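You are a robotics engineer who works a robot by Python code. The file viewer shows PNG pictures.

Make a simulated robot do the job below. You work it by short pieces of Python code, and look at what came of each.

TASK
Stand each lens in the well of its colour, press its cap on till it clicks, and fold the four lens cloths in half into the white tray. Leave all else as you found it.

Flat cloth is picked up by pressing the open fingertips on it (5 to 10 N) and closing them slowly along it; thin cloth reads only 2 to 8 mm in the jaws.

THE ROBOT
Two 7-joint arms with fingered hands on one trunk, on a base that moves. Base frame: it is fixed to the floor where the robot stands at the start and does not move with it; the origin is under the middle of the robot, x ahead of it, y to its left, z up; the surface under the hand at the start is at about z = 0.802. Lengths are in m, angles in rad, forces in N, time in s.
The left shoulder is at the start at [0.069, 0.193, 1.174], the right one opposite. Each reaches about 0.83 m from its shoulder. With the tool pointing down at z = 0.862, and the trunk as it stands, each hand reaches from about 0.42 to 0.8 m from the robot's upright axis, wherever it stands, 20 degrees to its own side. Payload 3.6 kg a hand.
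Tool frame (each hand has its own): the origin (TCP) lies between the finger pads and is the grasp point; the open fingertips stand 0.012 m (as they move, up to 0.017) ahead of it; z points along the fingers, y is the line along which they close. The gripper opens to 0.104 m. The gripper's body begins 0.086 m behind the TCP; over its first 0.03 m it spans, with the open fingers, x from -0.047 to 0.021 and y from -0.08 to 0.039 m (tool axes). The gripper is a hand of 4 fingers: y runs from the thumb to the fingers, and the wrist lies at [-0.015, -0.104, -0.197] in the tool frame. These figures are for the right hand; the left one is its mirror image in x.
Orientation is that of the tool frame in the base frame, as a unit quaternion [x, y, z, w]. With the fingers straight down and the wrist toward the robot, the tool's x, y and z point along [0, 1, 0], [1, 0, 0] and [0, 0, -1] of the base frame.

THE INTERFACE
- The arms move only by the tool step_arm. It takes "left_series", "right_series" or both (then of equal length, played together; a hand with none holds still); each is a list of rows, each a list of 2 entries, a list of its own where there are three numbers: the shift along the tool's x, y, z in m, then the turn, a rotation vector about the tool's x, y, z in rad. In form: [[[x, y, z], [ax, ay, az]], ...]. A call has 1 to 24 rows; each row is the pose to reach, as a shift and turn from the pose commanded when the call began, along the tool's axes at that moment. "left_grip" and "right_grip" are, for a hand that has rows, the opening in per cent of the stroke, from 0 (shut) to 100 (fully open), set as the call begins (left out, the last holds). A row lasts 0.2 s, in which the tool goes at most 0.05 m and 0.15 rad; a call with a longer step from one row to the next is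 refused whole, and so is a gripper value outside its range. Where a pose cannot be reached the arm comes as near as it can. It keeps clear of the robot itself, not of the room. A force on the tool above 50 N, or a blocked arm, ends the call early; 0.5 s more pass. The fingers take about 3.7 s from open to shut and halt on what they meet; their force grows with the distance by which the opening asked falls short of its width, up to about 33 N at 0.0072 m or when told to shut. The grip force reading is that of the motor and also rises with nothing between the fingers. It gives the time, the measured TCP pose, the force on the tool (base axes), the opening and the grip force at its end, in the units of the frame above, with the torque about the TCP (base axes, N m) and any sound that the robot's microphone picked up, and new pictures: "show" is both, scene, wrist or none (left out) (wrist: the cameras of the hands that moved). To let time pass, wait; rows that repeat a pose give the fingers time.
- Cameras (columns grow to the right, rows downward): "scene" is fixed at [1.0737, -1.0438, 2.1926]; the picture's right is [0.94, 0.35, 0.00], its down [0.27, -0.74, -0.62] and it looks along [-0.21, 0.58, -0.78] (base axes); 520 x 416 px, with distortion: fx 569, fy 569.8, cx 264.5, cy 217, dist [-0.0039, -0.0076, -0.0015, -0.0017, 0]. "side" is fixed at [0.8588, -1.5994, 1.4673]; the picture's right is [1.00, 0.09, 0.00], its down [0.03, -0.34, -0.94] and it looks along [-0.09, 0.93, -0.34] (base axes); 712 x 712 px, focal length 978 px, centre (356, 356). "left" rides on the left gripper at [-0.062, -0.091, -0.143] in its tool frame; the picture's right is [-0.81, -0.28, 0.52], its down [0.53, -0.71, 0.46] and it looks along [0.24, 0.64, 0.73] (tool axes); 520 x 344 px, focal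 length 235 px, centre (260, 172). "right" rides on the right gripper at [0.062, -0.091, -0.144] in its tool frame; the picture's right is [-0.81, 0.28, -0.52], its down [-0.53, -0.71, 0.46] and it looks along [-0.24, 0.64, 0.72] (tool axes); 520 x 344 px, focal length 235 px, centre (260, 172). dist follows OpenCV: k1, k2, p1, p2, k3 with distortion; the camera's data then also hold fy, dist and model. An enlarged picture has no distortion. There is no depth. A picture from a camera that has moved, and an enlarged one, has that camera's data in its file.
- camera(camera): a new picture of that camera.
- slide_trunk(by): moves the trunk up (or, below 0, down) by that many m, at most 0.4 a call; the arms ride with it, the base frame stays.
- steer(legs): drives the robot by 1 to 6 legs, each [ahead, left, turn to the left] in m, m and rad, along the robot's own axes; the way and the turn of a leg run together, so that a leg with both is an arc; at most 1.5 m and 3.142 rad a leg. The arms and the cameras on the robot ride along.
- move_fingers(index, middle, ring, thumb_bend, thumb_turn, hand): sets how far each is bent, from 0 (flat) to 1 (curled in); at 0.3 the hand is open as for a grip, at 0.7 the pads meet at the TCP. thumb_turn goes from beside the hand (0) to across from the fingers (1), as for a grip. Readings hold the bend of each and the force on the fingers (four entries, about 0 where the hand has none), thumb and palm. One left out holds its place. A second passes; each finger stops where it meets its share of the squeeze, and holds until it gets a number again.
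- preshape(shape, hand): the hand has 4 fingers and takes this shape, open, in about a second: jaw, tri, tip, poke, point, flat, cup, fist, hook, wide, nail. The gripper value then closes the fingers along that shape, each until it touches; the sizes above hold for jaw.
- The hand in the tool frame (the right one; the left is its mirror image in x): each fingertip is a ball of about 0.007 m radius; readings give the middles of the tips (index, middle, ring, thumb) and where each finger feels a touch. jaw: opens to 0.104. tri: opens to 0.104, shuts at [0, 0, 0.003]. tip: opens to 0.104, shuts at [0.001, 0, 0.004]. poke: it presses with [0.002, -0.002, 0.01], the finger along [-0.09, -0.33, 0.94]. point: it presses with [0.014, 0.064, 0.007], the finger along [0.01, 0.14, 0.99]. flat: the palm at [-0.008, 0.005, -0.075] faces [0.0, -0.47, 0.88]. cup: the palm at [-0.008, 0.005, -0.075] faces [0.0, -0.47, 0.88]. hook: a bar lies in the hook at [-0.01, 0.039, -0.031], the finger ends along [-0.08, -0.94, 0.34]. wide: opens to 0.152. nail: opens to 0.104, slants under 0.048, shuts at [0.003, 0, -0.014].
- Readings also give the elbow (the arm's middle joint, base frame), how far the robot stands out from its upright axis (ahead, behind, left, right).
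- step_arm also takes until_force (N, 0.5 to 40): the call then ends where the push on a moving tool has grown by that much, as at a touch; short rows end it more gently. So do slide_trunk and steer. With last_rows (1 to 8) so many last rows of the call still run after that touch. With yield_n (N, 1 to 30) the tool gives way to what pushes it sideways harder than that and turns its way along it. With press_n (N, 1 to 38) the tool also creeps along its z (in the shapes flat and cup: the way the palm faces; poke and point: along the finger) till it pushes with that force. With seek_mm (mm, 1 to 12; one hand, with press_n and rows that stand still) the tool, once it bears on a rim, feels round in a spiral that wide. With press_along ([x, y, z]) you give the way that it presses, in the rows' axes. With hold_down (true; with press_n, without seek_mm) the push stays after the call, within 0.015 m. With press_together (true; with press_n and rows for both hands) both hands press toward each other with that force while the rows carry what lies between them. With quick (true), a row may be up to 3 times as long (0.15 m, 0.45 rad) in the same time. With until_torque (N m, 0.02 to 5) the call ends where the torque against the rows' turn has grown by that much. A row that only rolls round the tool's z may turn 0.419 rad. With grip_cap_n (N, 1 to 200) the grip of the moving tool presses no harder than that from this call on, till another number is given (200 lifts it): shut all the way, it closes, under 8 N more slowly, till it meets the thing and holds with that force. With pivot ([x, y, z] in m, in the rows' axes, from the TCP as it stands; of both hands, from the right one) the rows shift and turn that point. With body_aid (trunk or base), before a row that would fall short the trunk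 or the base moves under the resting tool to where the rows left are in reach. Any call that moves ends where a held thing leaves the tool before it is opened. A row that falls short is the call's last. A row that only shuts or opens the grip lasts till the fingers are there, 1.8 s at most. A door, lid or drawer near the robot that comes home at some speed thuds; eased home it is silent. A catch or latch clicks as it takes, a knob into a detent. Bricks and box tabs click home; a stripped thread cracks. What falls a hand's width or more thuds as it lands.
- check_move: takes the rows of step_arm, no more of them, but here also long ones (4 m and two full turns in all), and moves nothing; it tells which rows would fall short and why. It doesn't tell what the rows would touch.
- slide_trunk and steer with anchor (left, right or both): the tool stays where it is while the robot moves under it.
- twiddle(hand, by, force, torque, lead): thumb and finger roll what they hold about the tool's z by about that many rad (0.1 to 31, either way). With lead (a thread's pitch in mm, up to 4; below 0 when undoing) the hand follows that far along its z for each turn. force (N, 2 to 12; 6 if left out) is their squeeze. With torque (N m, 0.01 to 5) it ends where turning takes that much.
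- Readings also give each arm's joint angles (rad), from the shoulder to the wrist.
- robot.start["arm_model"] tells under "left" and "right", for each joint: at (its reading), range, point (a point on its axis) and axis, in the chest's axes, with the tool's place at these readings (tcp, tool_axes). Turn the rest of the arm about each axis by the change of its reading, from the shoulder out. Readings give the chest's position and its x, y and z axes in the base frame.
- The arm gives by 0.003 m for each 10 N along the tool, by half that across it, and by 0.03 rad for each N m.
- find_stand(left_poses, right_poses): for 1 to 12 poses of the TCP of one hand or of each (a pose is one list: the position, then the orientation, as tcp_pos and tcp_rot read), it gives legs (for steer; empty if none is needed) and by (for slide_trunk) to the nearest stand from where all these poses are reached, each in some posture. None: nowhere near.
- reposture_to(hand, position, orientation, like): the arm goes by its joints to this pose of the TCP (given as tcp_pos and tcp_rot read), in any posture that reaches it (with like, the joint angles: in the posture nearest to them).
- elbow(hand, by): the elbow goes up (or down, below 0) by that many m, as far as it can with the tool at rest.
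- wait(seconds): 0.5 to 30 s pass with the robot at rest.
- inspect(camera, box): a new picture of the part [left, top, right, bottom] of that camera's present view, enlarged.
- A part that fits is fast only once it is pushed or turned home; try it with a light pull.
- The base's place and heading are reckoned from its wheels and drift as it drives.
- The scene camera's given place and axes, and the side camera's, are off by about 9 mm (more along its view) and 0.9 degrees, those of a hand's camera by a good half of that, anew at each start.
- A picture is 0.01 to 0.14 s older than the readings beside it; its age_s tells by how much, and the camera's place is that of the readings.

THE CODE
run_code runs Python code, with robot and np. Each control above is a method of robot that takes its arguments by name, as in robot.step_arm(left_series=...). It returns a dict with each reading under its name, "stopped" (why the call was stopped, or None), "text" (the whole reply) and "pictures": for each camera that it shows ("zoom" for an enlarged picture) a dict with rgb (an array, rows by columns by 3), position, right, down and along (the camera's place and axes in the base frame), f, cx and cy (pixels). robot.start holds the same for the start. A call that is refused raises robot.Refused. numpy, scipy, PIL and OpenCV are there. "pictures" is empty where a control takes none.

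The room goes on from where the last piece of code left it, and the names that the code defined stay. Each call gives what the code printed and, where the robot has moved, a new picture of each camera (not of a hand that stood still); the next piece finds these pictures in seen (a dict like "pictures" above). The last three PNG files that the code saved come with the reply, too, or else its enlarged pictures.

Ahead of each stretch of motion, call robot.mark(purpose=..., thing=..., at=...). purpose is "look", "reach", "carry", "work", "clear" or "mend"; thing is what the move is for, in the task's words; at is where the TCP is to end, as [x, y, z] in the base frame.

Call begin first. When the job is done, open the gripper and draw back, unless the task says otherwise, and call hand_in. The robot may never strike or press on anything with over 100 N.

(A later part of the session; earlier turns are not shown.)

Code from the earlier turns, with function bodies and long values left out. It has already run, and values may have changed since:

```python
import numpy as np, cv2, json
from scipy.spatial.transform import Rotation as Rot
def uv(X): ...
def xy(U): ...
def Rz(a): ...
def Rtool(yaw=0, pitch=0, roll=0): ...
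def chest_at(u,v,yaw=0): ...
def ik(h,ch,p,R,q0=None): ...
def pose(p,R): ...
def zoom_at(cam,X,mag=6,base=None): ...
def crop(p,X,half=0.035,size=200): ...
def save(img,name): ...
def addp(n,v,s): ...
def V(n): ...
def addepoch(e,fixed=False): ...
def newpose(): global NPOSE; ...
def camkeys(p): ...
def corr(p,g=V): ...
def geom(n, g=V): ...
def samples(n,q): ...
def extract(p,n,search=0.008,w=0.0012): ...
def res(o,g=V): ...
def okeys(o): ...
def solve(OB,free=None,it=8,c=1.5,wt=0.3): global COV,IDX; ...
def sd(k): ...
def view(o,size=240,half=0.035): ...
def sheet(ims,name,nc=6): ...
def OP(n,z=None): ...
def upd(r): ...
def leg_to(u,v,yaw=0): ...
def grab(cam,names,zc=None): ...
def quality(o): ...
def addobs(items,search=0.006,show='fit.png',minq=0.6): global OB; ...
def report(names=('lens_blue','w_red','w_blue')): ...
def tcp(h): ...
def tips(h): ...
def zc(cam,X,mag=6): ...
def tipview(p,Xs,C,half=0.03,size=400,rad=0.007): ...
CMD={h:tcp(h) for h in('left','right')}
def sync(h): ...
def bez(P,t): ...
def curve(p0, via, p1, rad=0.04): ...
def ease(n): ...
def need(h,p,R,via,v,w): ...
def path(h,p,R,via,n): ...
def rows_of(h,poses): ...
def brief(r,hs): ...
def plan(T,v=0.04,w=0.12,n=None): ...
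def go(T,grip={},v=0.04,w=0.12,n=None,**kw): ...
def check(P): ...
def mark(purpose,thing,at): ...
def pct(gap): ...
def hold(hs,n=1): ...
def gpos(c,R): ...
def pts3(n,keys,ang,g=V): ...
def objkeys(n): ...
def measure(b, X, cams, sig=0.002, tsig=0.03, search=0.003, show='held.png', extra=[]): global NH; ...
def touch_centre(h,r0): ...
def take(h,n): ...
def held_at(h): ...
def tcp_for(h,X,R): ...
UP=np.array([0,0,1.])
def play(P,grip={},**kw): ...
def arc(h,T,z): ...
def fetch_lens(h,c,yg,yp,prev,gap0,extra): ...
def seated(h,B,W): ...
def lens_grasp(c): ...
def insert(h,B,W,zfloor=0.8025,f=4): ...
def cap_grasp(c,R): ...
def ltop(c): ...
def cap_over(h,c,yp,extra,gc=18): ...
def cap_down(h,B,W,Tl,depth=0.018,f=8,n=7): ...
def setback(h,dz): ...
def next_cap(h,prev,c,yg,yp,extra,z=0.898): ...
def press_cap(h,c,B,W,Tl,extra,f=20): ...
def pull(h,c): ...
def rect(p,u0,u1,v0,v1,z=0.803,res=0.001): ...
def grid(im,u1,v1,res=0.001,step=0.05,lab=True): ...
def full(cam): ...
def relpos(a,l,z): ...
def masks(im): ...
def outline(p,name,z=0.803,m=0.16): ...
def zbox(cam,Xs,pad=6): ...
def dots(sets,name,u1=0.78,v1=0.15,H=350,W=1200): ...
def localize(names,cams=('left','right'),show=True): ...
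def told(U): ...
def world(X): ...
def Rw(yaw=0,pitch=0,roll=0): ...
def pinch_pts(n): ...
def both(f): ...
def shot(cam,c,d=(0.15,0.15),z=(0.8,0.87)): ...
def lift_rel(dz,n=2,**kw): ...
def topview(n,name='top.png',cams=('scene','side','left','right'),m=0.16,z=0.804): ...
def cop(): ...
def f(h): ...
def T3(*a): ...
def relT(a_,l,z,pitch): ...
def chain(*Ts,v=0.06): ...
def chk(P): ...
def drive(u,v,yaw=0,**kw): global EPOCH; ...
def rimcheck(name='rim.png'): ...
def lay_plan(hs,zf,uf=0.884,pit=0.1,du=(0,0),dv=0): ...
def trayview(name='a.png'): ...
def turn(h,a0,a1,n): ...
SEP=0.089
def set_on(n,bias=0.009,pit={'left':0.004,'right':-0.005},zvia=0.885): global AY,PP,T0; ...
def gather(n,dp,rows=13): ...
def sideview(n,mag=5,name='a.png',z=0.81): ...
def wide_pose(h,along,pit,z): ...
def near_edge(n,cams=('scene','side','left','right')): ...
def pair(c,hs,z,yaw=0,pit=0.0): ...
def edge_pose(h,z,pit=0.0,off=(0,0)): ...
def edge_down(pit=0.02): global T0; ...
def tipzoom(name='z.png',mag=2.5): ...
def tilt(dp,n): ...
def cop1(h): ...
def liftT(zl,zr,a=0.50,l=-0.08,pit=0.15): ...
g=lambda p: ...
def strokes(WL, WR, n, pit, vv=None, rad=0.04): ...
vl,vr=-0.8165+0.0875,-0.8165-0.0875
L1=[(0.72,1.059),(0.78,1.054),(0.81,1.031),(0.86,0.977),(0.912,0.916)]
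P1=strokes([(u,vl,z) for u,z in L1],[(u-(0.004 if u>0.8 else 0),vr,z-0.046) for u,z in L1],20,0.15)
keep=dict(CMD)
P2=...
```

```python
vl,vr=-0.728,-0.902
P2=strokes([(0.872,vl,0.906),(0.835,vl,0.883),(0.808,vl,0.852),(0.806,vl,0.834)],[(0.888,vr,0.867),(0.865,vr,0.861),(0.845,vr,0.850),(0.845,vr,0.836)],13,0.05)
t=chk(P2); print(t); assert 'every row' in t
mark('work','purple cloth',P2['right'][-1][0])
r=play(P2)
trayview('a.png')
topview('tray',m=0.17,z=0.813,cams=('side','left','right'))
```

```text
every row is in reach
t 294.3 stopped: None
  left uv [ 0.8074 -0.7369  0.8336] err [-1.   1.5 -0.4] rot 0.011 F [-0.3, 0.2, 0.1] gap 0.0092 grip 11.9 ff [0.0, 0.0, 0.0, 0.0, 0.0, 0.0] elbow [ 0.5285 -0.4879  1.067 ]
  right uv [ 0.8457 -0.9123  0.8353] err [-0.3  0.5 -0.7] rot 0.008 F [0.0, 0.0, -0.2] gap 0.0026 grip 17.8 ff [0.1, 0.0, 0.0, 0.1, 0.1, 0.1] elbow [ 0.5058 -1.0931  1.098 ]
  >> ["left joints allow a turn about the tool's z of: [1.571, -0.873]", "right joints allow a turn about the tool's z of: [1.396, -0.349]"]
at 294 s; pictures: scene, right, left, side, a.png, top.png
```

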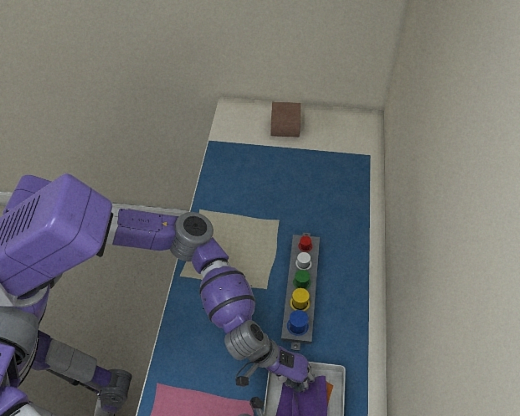

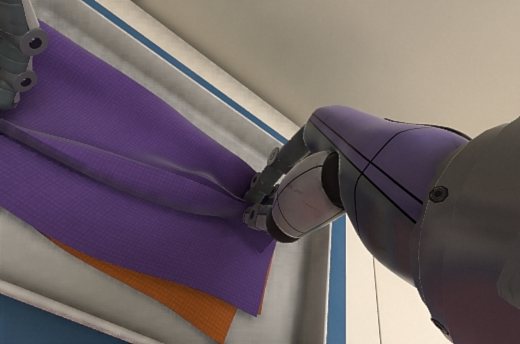

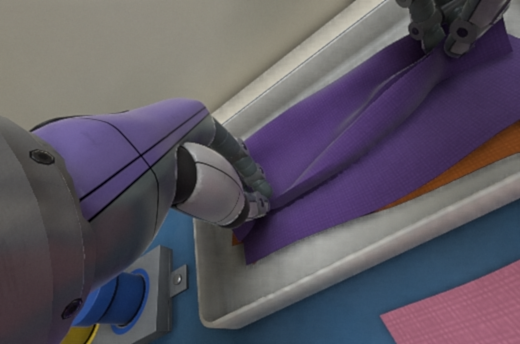

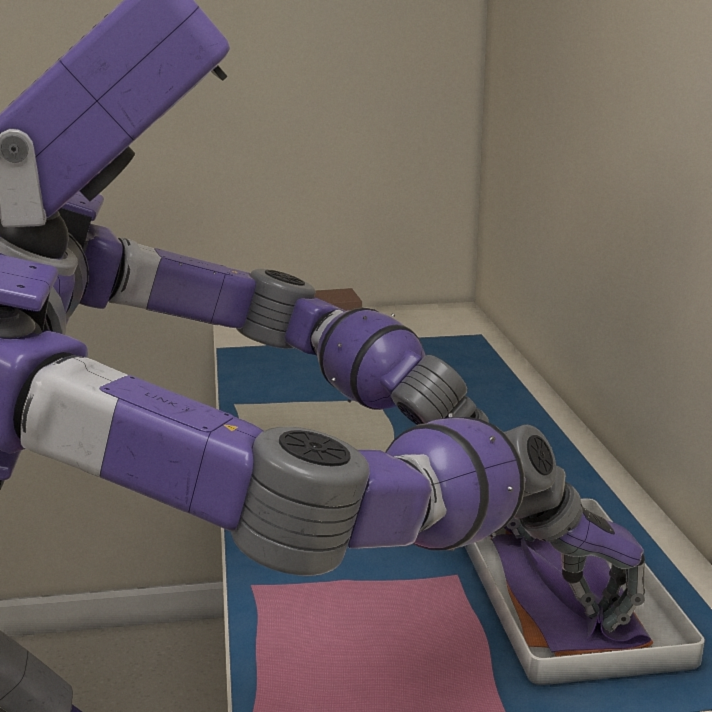

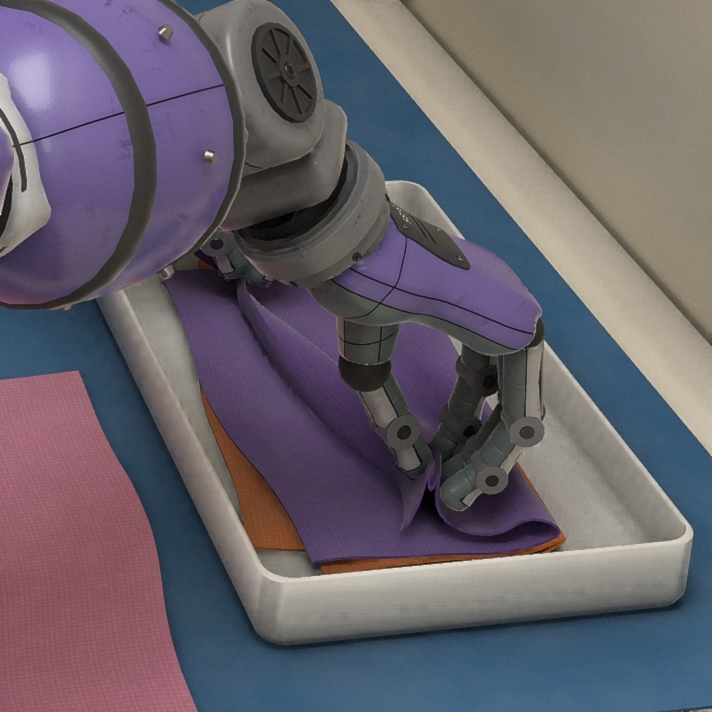

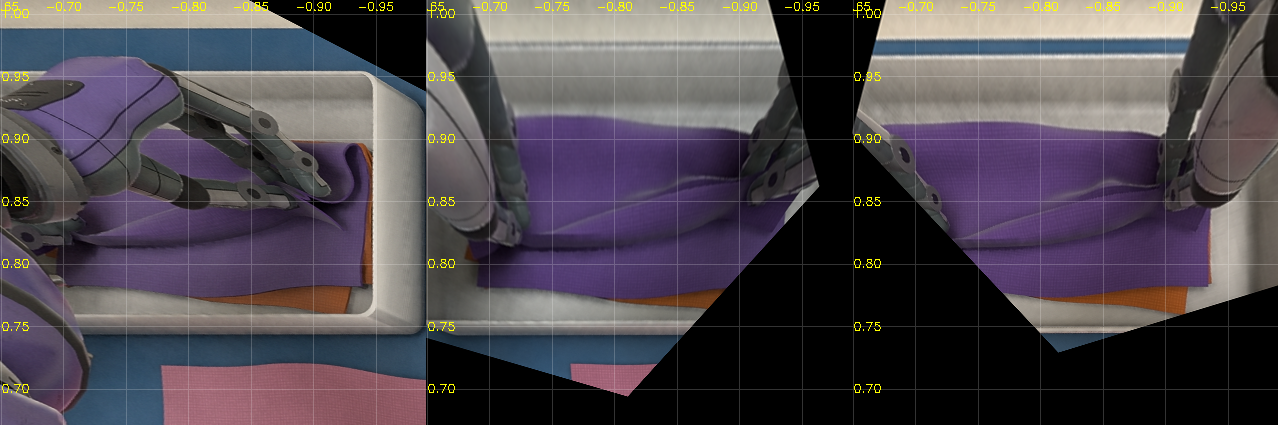

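```python
g=lambda p,k=0.6:(255*(p['rgb']/255.)**k).astype(np.uint8)
za=zc('left',xy([0.805,-0.73,0.82]),3); zb=zc('right',xy([0.84,-0.90,0.82]),3); zc1=zc('left',xy([0.825,-0.83,0.82]),2.5); zd=zc('right',xy([0.815,-0.78,0.82]),2.5)
sheet([g(za),g(zb),g(zc1),g(zd)],'z.png',2)
zs=zc('side',xy([0.84,-0.90,0.825]),6); save(g(zs,0.7),'a.png')
zs2=zc('side',xy([0.815,-0.75,0.82]),8); save(g(zs2,0.7),'b.png')
```

```text
at 294 s; pictures: z.png, a.png, b.png
```

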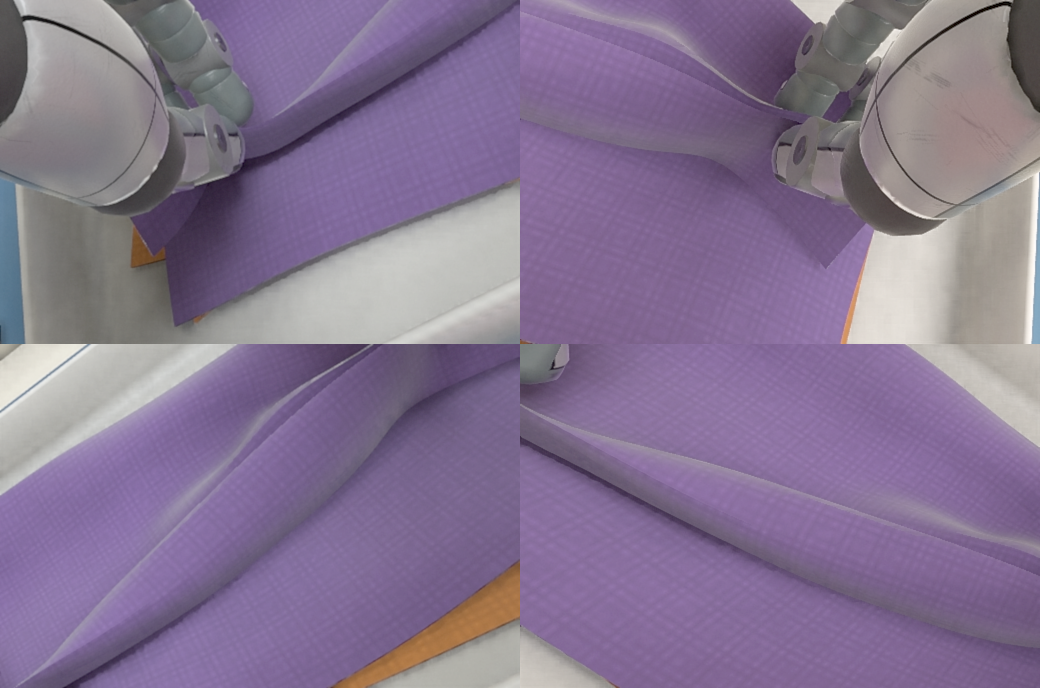

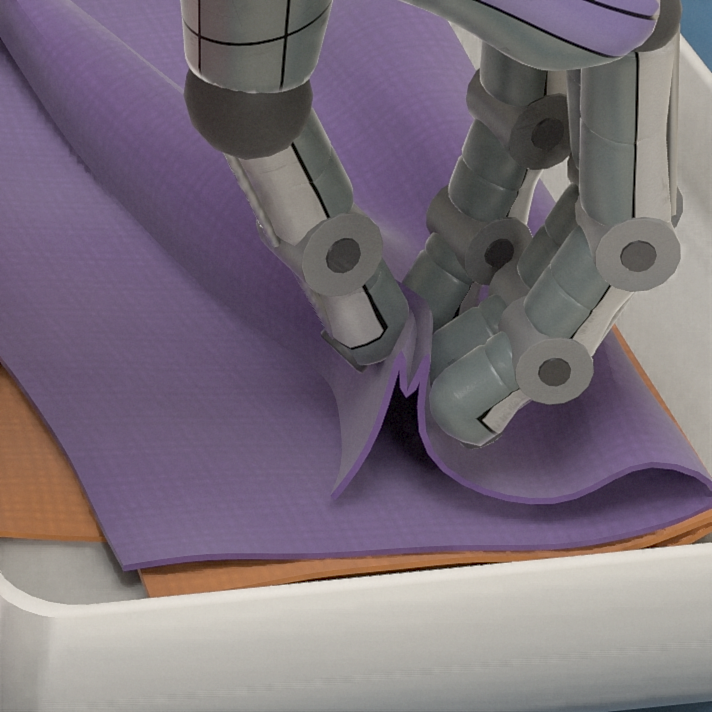

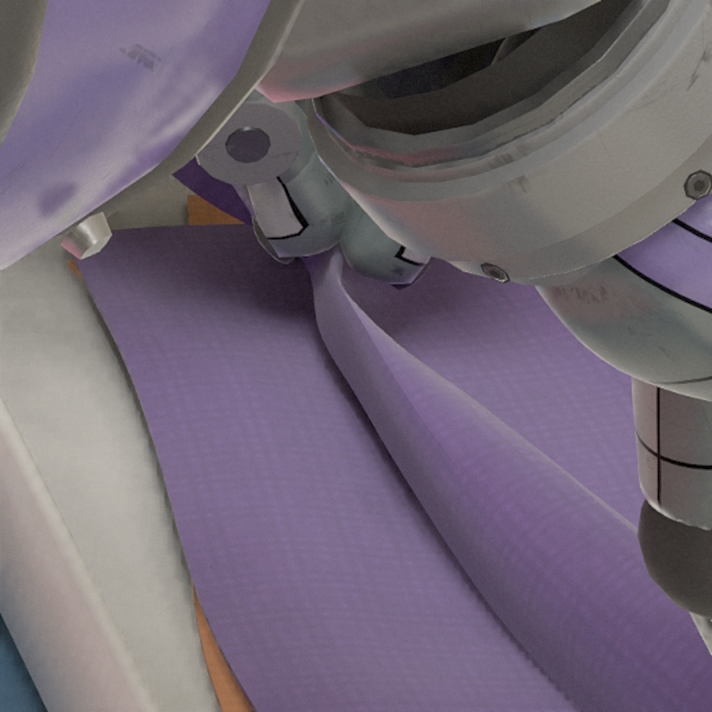

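```python
P3=strokes([(0.797,vl,0.838),(0.789,vl,0.836),(0.793,vl,0.830),(0.802,vl,0.8265)],[(0.828,vr,0.841),(0.811,vr,0.838),(0.816,vr,0.831),(0.827,vr,0.8265)],10,0.0)
t=chk(P3); print(t); assert 'every row' in t
print([np.round(uv(world(p))[[0,2]],3).tolist() for p,_ in P3['right']])
mark('work','purple cloth',P3['right'][-1][0])
r=play(P3)
za=zc('left',xy([0.80,-0.74,0.82]),2.5); zb=zc('right',xy([0.82,-0.89,0.82]),2.5); zc1=zc('left',xy([0.815,-0.83,0.82]),2.5); zd=zc('right',xy([0.81,-0.78,0.82]),2.5)
sheet([g(za),g(zb),g(zc1),g(zd)],'z.png',2)
zs=zc('side',xy([0.835,-0.87,0.825]),5); save(g(zs,0.7),'a.png')
topview('tray',m=0.17,z=0.813,cams=('side','left','right'))
```

```text
every row is in reach
[[0.843, 0.837], [0.839, 0.839], [0.833, 0.84], [0.825, 0.841], [0.815, 0.84], [0.811, 0.837], [0.817, 0.831], [0.822, 0.828], [0.825, 0.827], [0.827, 0.826]]
t 296.7 stopped: None
  left uv [ 0.803  -0.7367  0.8261] err [-1.5  1.5 -0.4] rot 0.008 F [0.0, 0.0, 0.5] gap 0.0092 grip 11.9 ff [0.0, 0.1, 0.1, 0.1, 0.0, 0.1] elbow [ 0.5287 -0.491   1.064 ]
  right uv [ 0.8278 -0.9127  0.8267] err [-0.1 -0.   0.2] rot 0.007 F [-0.5, 0.0, -0.1] gap 0.0026 grip 18.1 ff [0.1, 0.0, 0.1, 0.0, 0.0, 0.1] elbow [ 0.5022 -1.0994  1.096 ]
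  >> ["left joints allow a turn about the tool's z of: [1.571, -0.698]", "right joints allow a turn about the tool's z of: [1.396, -0.349]"]
at 297 s; pictures: scene, right, left, side, z.png, a.png, top.png
```

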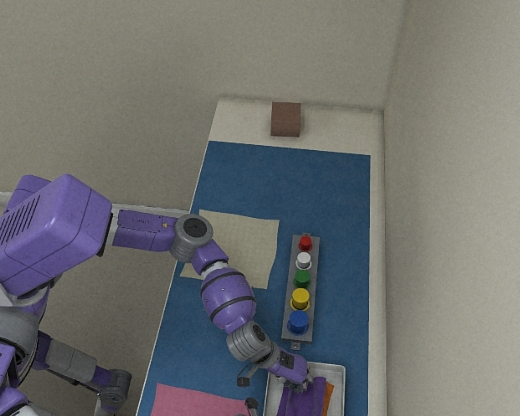

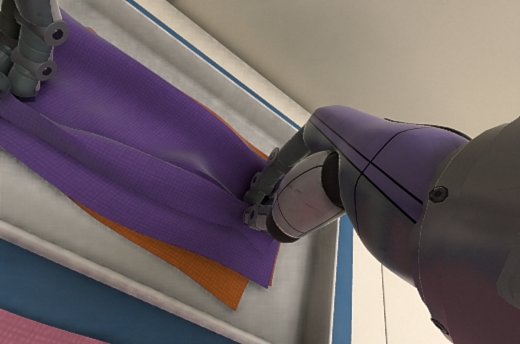

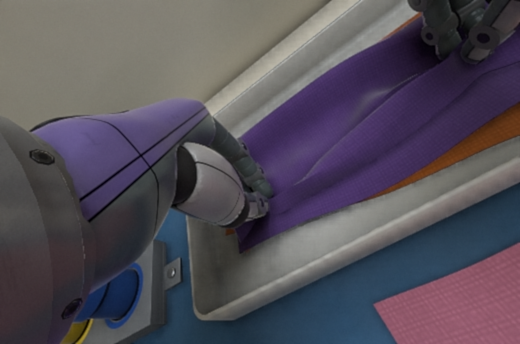

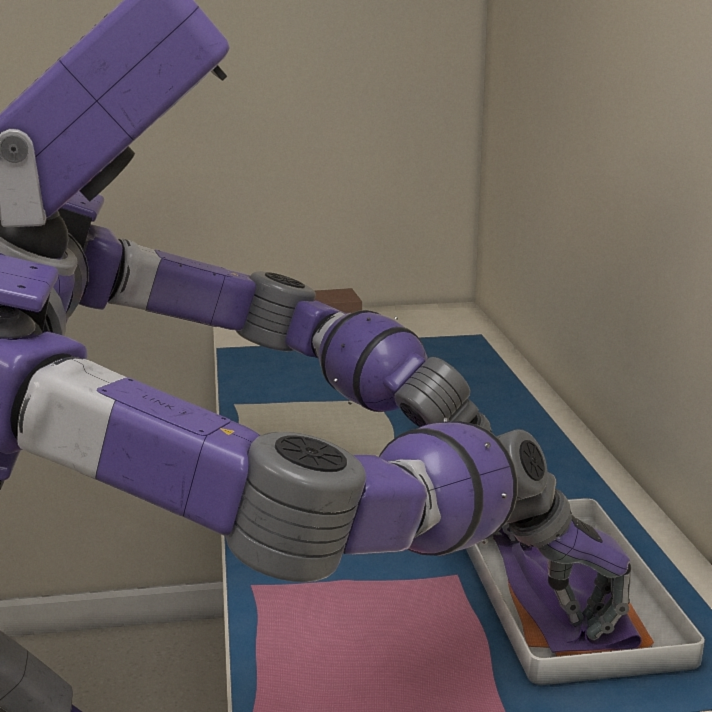

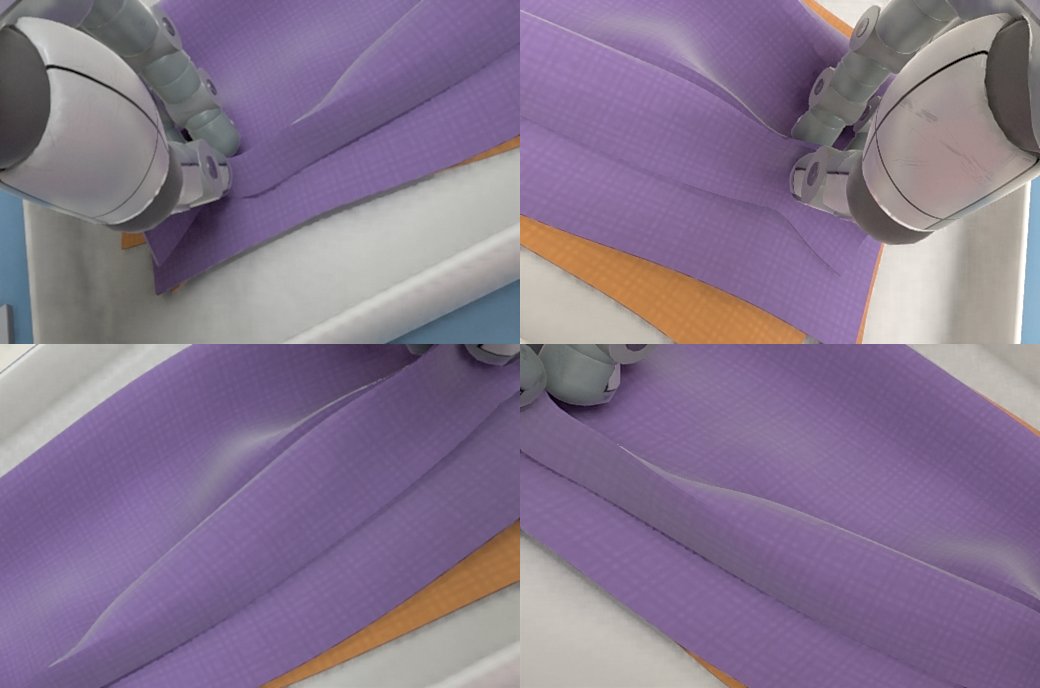

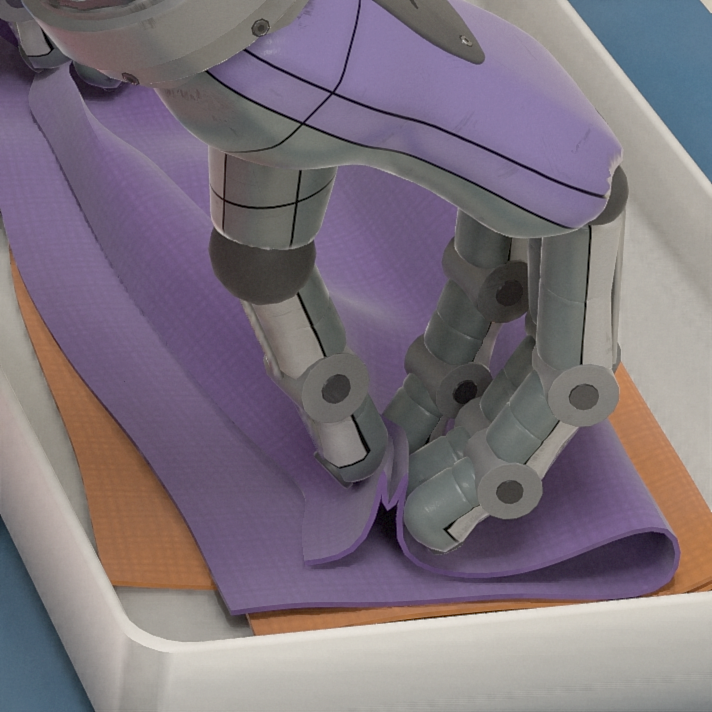

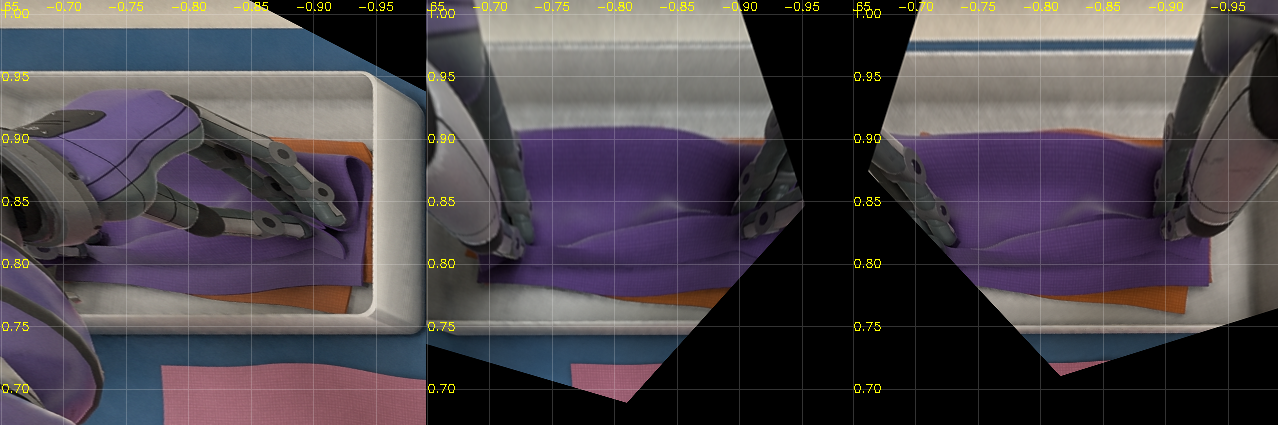

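```python
mark('clear','purple cloth',CMD['right'][0]+UP*0.002)
r=play(both(lambda h:[(CMD[h][0]+UP*0.002*s,CMD[h][1]) for s in (0.5,1,1,1)]),{'left':pct(0.026),'right':pct(0.036)})
za=zc('left',xy([0.80,-0.74,0.82]),2.5); zb=zc('right',xy([0.82,-0.89,0.82]),2.5); zc1=zc('left',xy([0.815,-0.83,0.82]),2.5); zd=zc('right',xy([0.81,-0.78,0.82]),2.5)
sheet([g(za),g(zb),g(zc1),g(zd)],'z.png',2)
zs=zc('side',xy([0.835,-0.87,0.825]),5); save(g(zs,0.7),'a.png')
topview('tray',m=0.17,z=0.813,cams=('side','left','right'))
```

```text
t 298.3 stopped: None
  left uv [ 0.8029 -0.7367  0.8282] err [-1.6  1.5 -0.3] rot 0.008 F [0.2, 0.4, 0.1] gap 0.0251 grip 0.1 ff [0.1, 0.2, 0.1, 0.0, 0.0, 0.1] elbow [ 0.5287 -0.491   1.065 ]
  right uv [ 0.8278 -0.9125  0.828 ] err [-0.2  0.2 -0.5] rot 0.007 F [0.0, -0.6, -0.3] gap 0.0363 grip 0.1 ff [0.0, 0.0, 0.1, 0.0, 0.0, 0.1] elbow [ 0.5022 -1.0994  1.097 ]
  >> ['left_mean force: [0.13, 0.38, 0.19]', 'right_mean force: [-0.08, -0.59, -0.14]', "left joints allow a turn about the tool's z of: [1.571, -0.698]", "right joints allow a turn about the tool's z of: [1.396, -0.524]"]
at 298 s; pictures: scene, right, left, side, z.png, a.png, top.png
```

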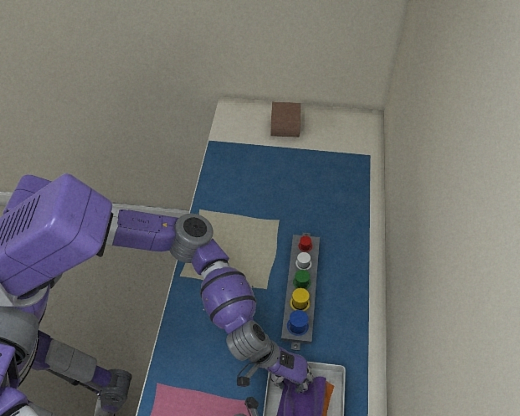

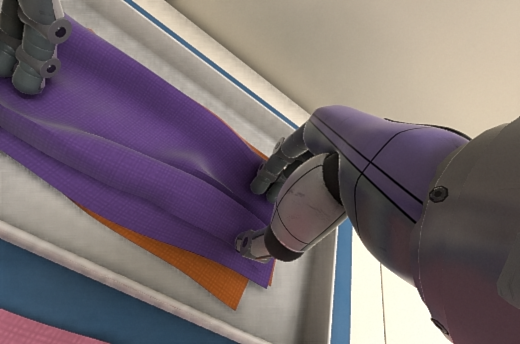

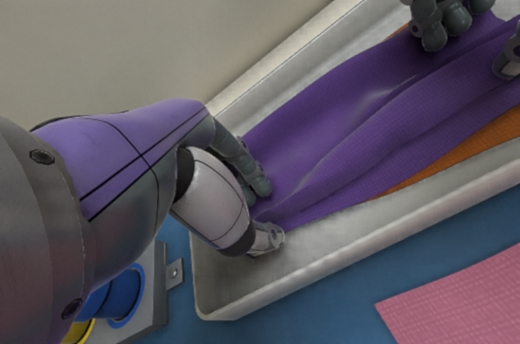

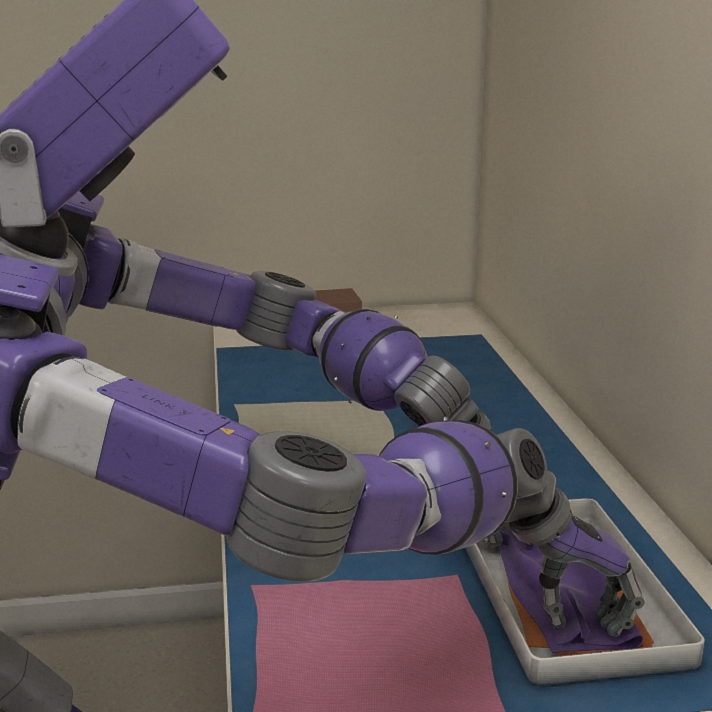

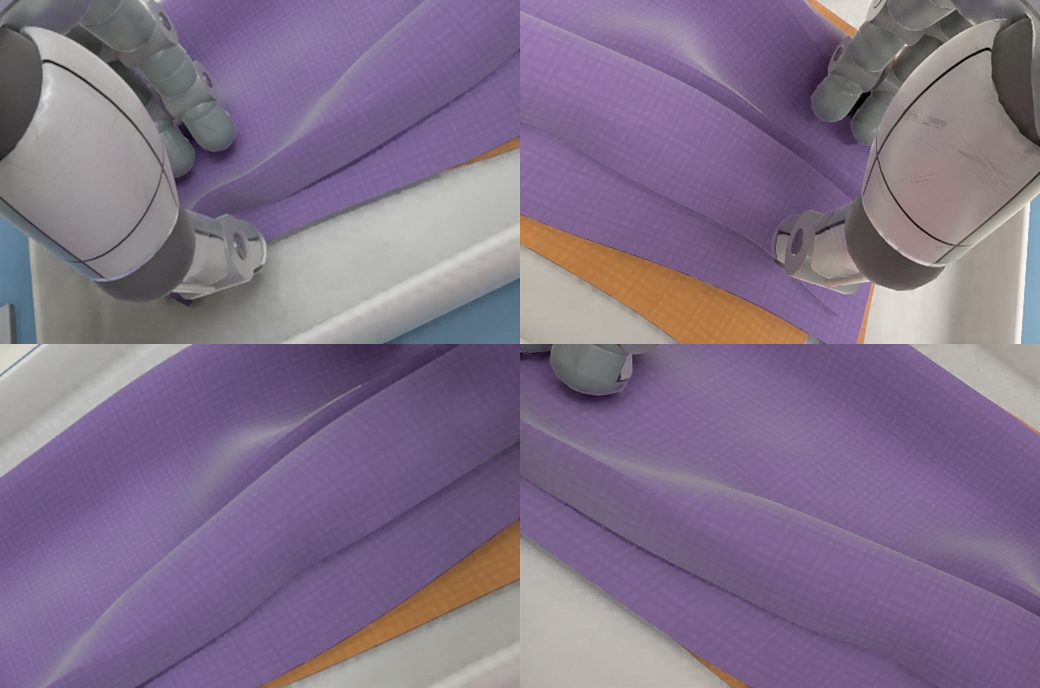

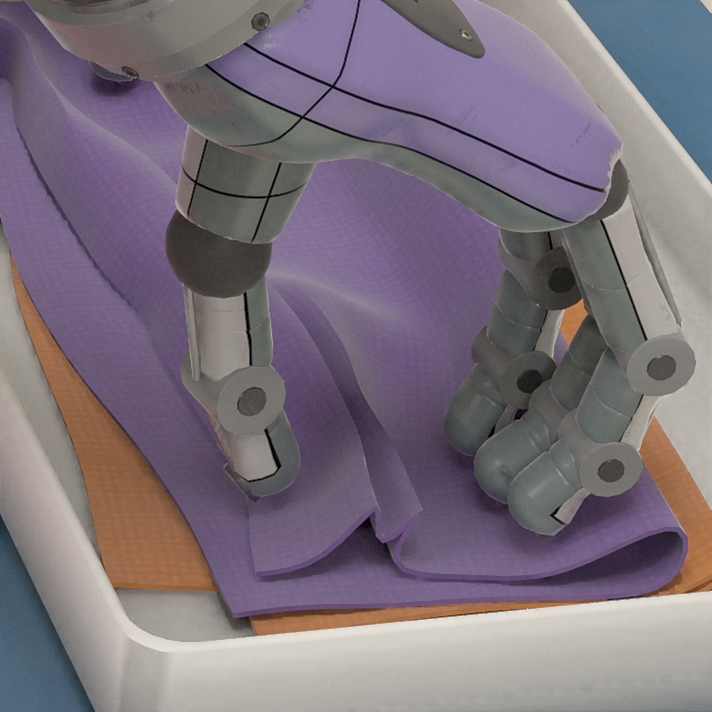

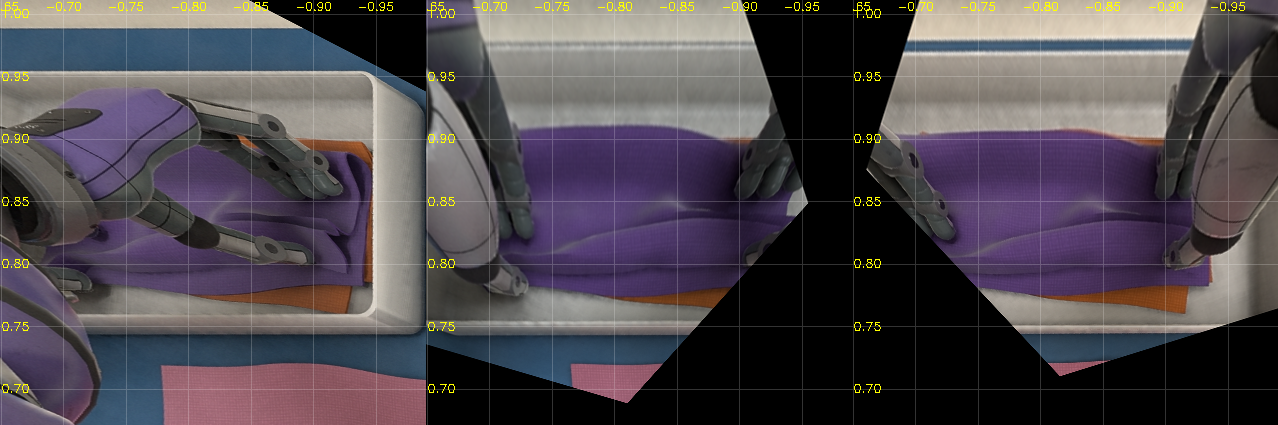

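```python
print(SEP,CA)
PP=pinch_pts('pink'); print(PP); AY=CA['pink']
PIT={'left':0.016,'right':0.006}
def hoverT(n,z):
    out={}
    for h in CMD:
        p0=CMD[h][0]; T=told([*PP[h],z])
        out[h]=(T,Rw(AY,PIT[h]),[np.r_[p0[:2],0.895],np.r_[T[:2]*0.7+p0[:2]*0.3,0.895]])
    return out
P=plan(hoverT('pink',0.86),v=0.04); print(len(P['left']),chk(P))
keep=dict(CMD)
print(chk(chain(hoverT('pink',0.86),both(lambda h:(told([*PP[h],0.812]),Rw(AY,PIT[h]))))))
```

```text
0.089 {'orange': np.float64(-0.006008997307747418), 'cream': np.float64(-0.051411753868178596), 'purple': np.float64(-0.016898334414307464), 'pink': np.float64(-0.06898444668497888)}
{'left': array([ 0.5979, -0.7949]), 'right': array([ 0.5871, -0.9726])}
11 every row is in reach
every row is in reach
at 298 s; pictures: scene, side
```

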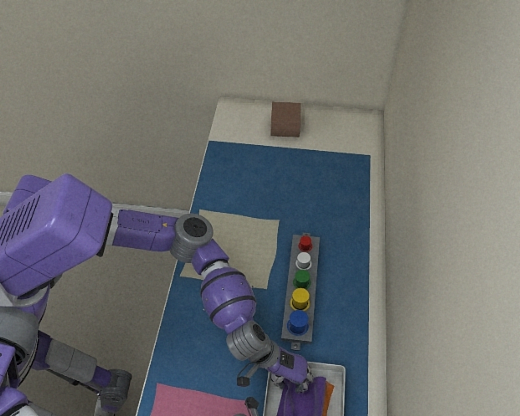

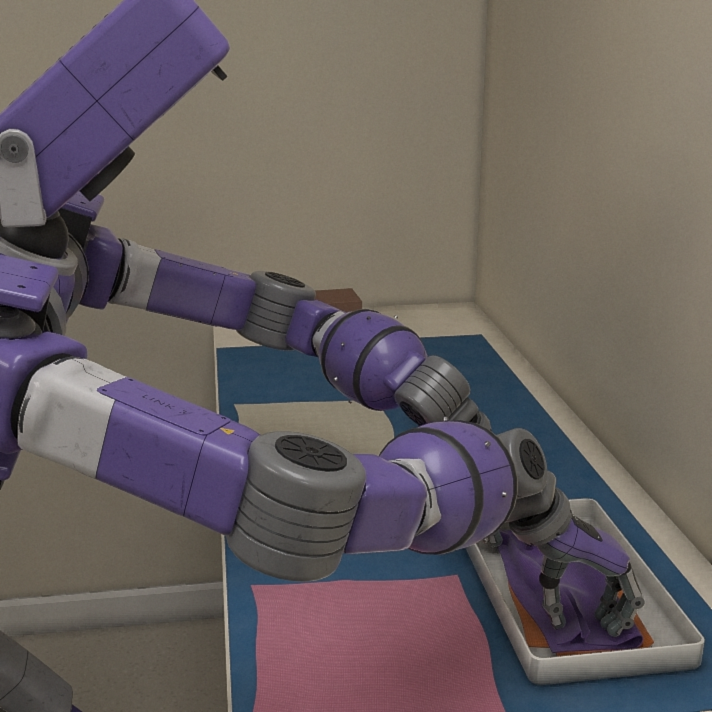

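```python
P=plan(hoverT('pink',0.86),v=0.036)
mark('reach','pink cloth',told([*PP['right'],0.815]))
r=play(P,{'left':pct(0.070),'right':pct(0.070)})
localize(['pink'])
trayview('a.png')
topview('tray',m=0.17,z=0.815,cams=('scene','side','left','right'))
```

```text
t 301.2 stopped: None
  left uv [ 0.5991 -0.8038  0.8593] err [-0.4  0.1 -0.7] rot 0.011 F [-0.1, 0.3, -0.1] gap 0.0706 grip 0.0 ff [0.1, 0.1, 0.1, 0.0, 0.0, 0.0] elbow [ 0.5237 -0.4949  1.05  ]
  right uv [ 0.5882 -0.9833  0.8604] err [ 1.  -1.5  0.4] rot 0.005 F [-0.2, 0.0, 0.1] gap 0.069 grip 0.0 ff [0.0, 0.0, 0.1, 0.0, 0.1, 0.0] elbow [ 0.3459 -1.2359  1.129 ]
  >> ["left joints allow a turn about the tool's z of: [4.363, -1.396]", "right joints allow a turn about the tool's z of: [5.236, -0.698]"]
drift [-0.0057  0.0087  0.0038] n 568 med res 0.0006372138403939558
at 301 s; pictures: scene, right, left, side, loc.png, a.png, top.png
```

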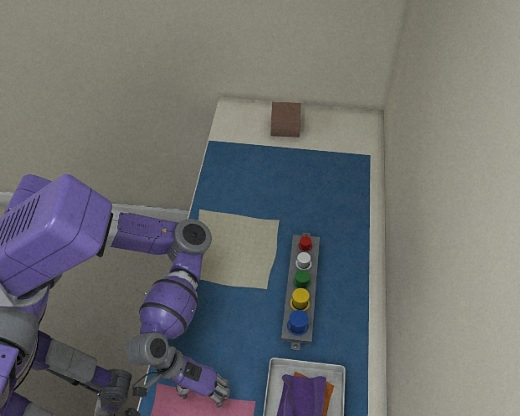

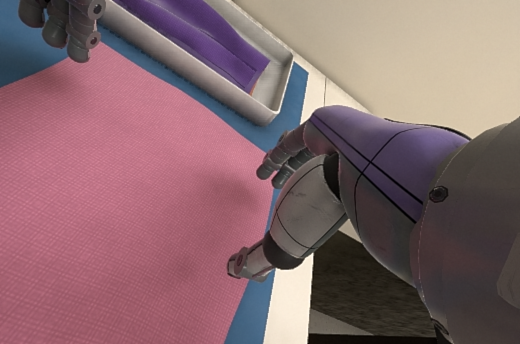

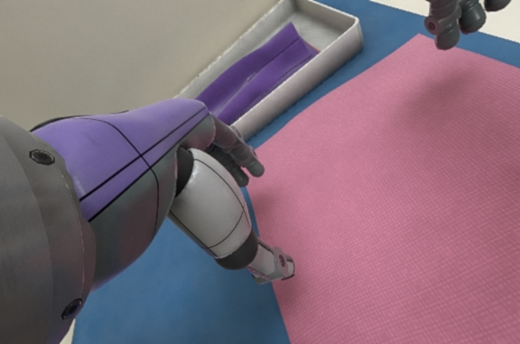

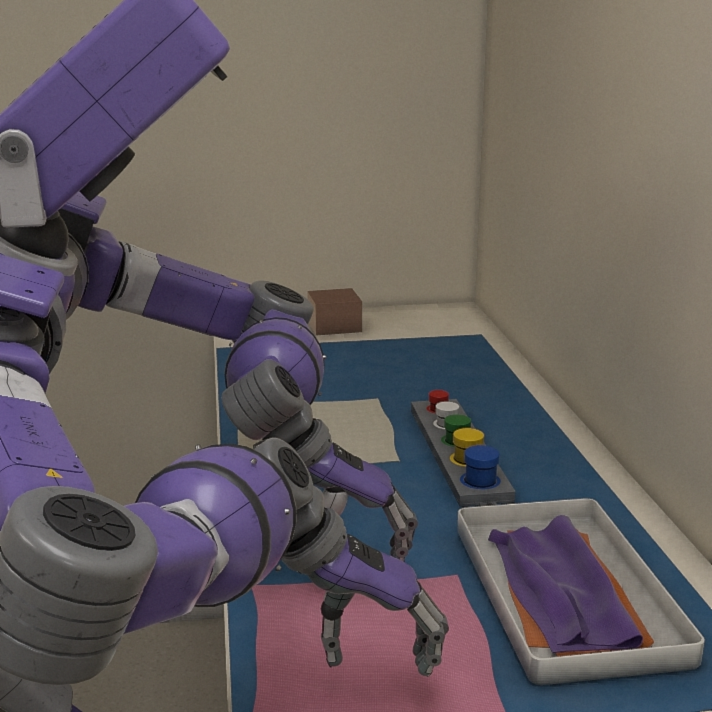

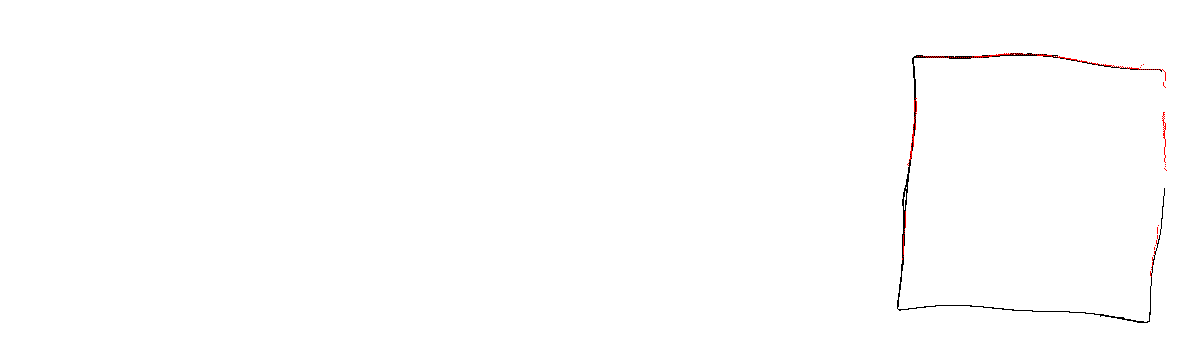

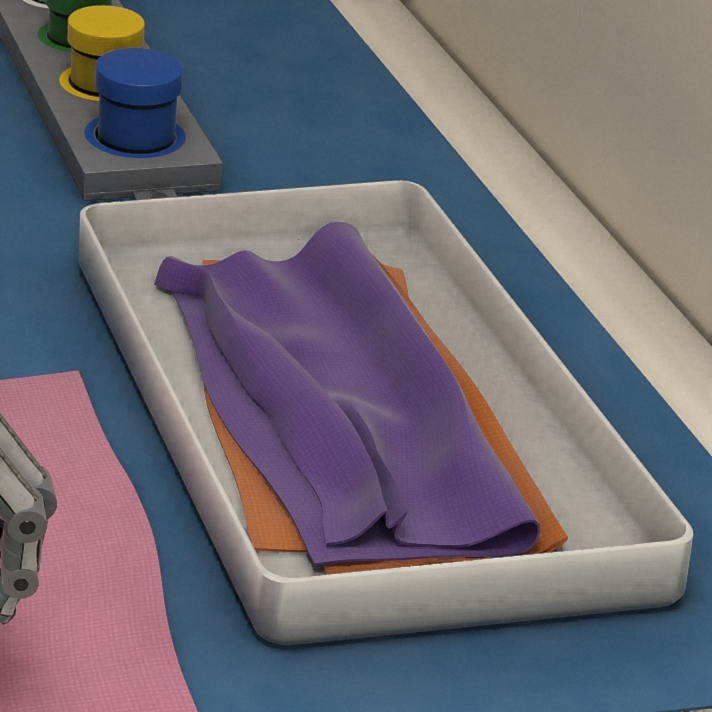

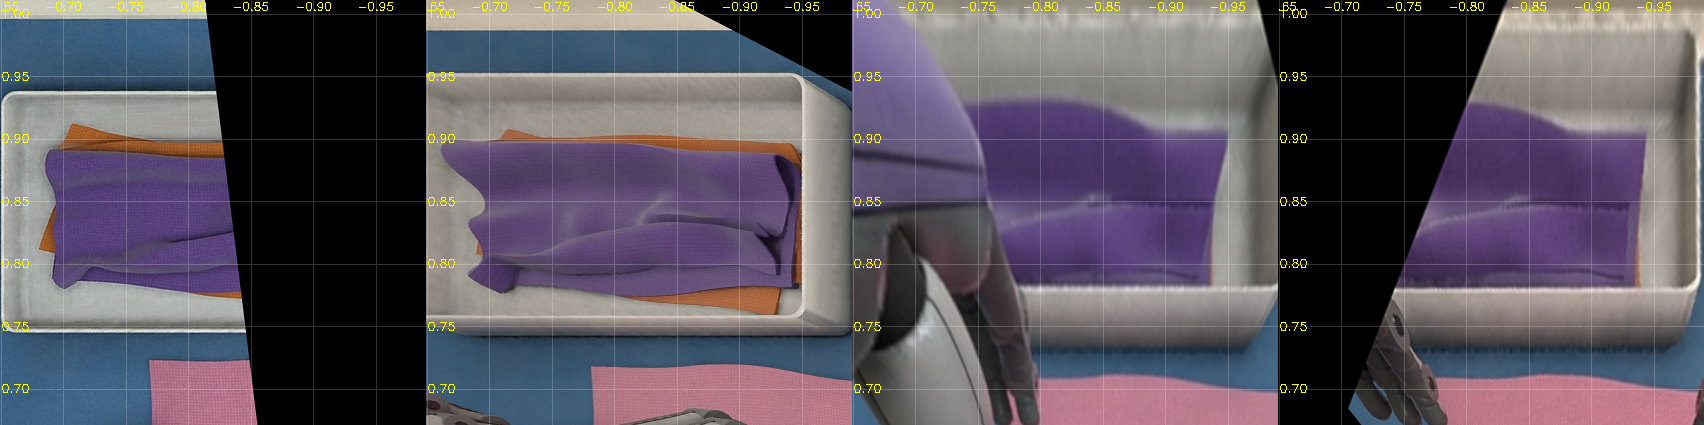

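```python
mark('reach','pink cloth',told([*PP['right'],0.815]))
r=go(both(lambda h:(told([*PP[h],0.8195]),Rw(AY,PIT[h]))),v=0.016)
T0={h:(np.array(r[h+'_wrist_force']),np.array(r[h+'_ft_torque'])) for h in CMD}
for h in CMD: print(h,uv(world(tcp(h)[0]))[:2]-PP[h])
r=play(hold(['left','right'],5),press_n=7)
for h in CMD: cop1(h); print(np.round([uv(world(t))[:2]-PP[h] for t in tips(h)],4).tolist())
save(zc('side',xy([0.59,-0.93,0.82]),4)['rgb'],'a.png')
```

```text
t 302.4 stopped: None
  left uv [ 0.599  -0.8042  0.8194] err [-0.3 -0.1 -0.1] rot 0.009 F [-0.2, 0.5, 0.1] gap 0.0706 grip 0.1 ff [0.0, 0.0, 0.0, 0.0, 0.1, 0.0] elbow [ 0.5154 -0.4949  1.033 ]
  right uv [ 0.5885 -0.983   0.8196] err [ 0.9 -1.   0.1] rot 0.010 F [0.1, -0.2, 0.1] gap 0.069 grip 0.0 ff [0.1, 0.0, 0.1, 0.0, 0.0, 0.0] elbow [ 0.3522 -1.2313  1.113 ]
  >> ["left joints allow a turn about the tool's z of: [1.222, -1.396]", "right joints allow a turn about the tool's z of: [5.236, -0.873]"]
left [-0.0003 -0.0001]
right [ 0.0006 -0.0012]
t 303.6 stopped: None
  left uv [ 0.5992 -0.8039  0.8142] err [-0.2  0.2 -0. ] rot 0.011 F [-0.1, 1.1, 6.6] gap 0.0703 grip 0.1 ff [0.0, 0.1, 0.1, 0.1, 0.0, 0.0] elbow [ 0.5144 -0.4947  1.03  ]
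  right uv [ 0.5888 -0.9825  0.8138] err [ 1.  -0.5  0. ] rot 0.011 F [0.0, -1.1, 8.6] gap 0.0696 grip 0.0 ff [0.1, 0.1, 0.1, 0.0, 0.0, 0.0] elbow [ 0.3536 -1.2296  1.11  ]
  >> ['left_mean force: [-0.14, 0.46, 4.25]', 'right_mean force: [0.33, -0.47, 3.9]', "left joints allow a turn about the tool's z of: [1.222, -1.571]", "right joints allow a turn about the tool's z of: [5.236, -0.873]"]
left F [0.2409 0.5586 6.5   ] cop ahead -0.026 left 0.005 tips z [0.811  0.8109 0.8137 0.8104] y [ 0.0425  0.0421  0.0417 -0.044 ] ff [0.0, 0.1, 0.1, 0.1, 0.0, 0.0]
[[0.042, -0.0086], [0.0426, 0.0093], [0.0431, 0.025], [-0.044, 0.0032]]
right F [-0.3128 -0.8498  8.5   ] cop ahead 0.008 left -0.003 tips z [0.8108 0.8098 0.8141 0.8104] y [ 0.0423  0.0414  0.0429 -0.0432] ff [0.1, 0.1, 0.1, 0.0, 0.0, 0.0]
[[0.0435, 0.0026], [0.0416, -0.0143], [0.0422, -0.03], [-0.0422, 0.0019]]
at 304 s; pictures: scene, right, left, side, a.png
```

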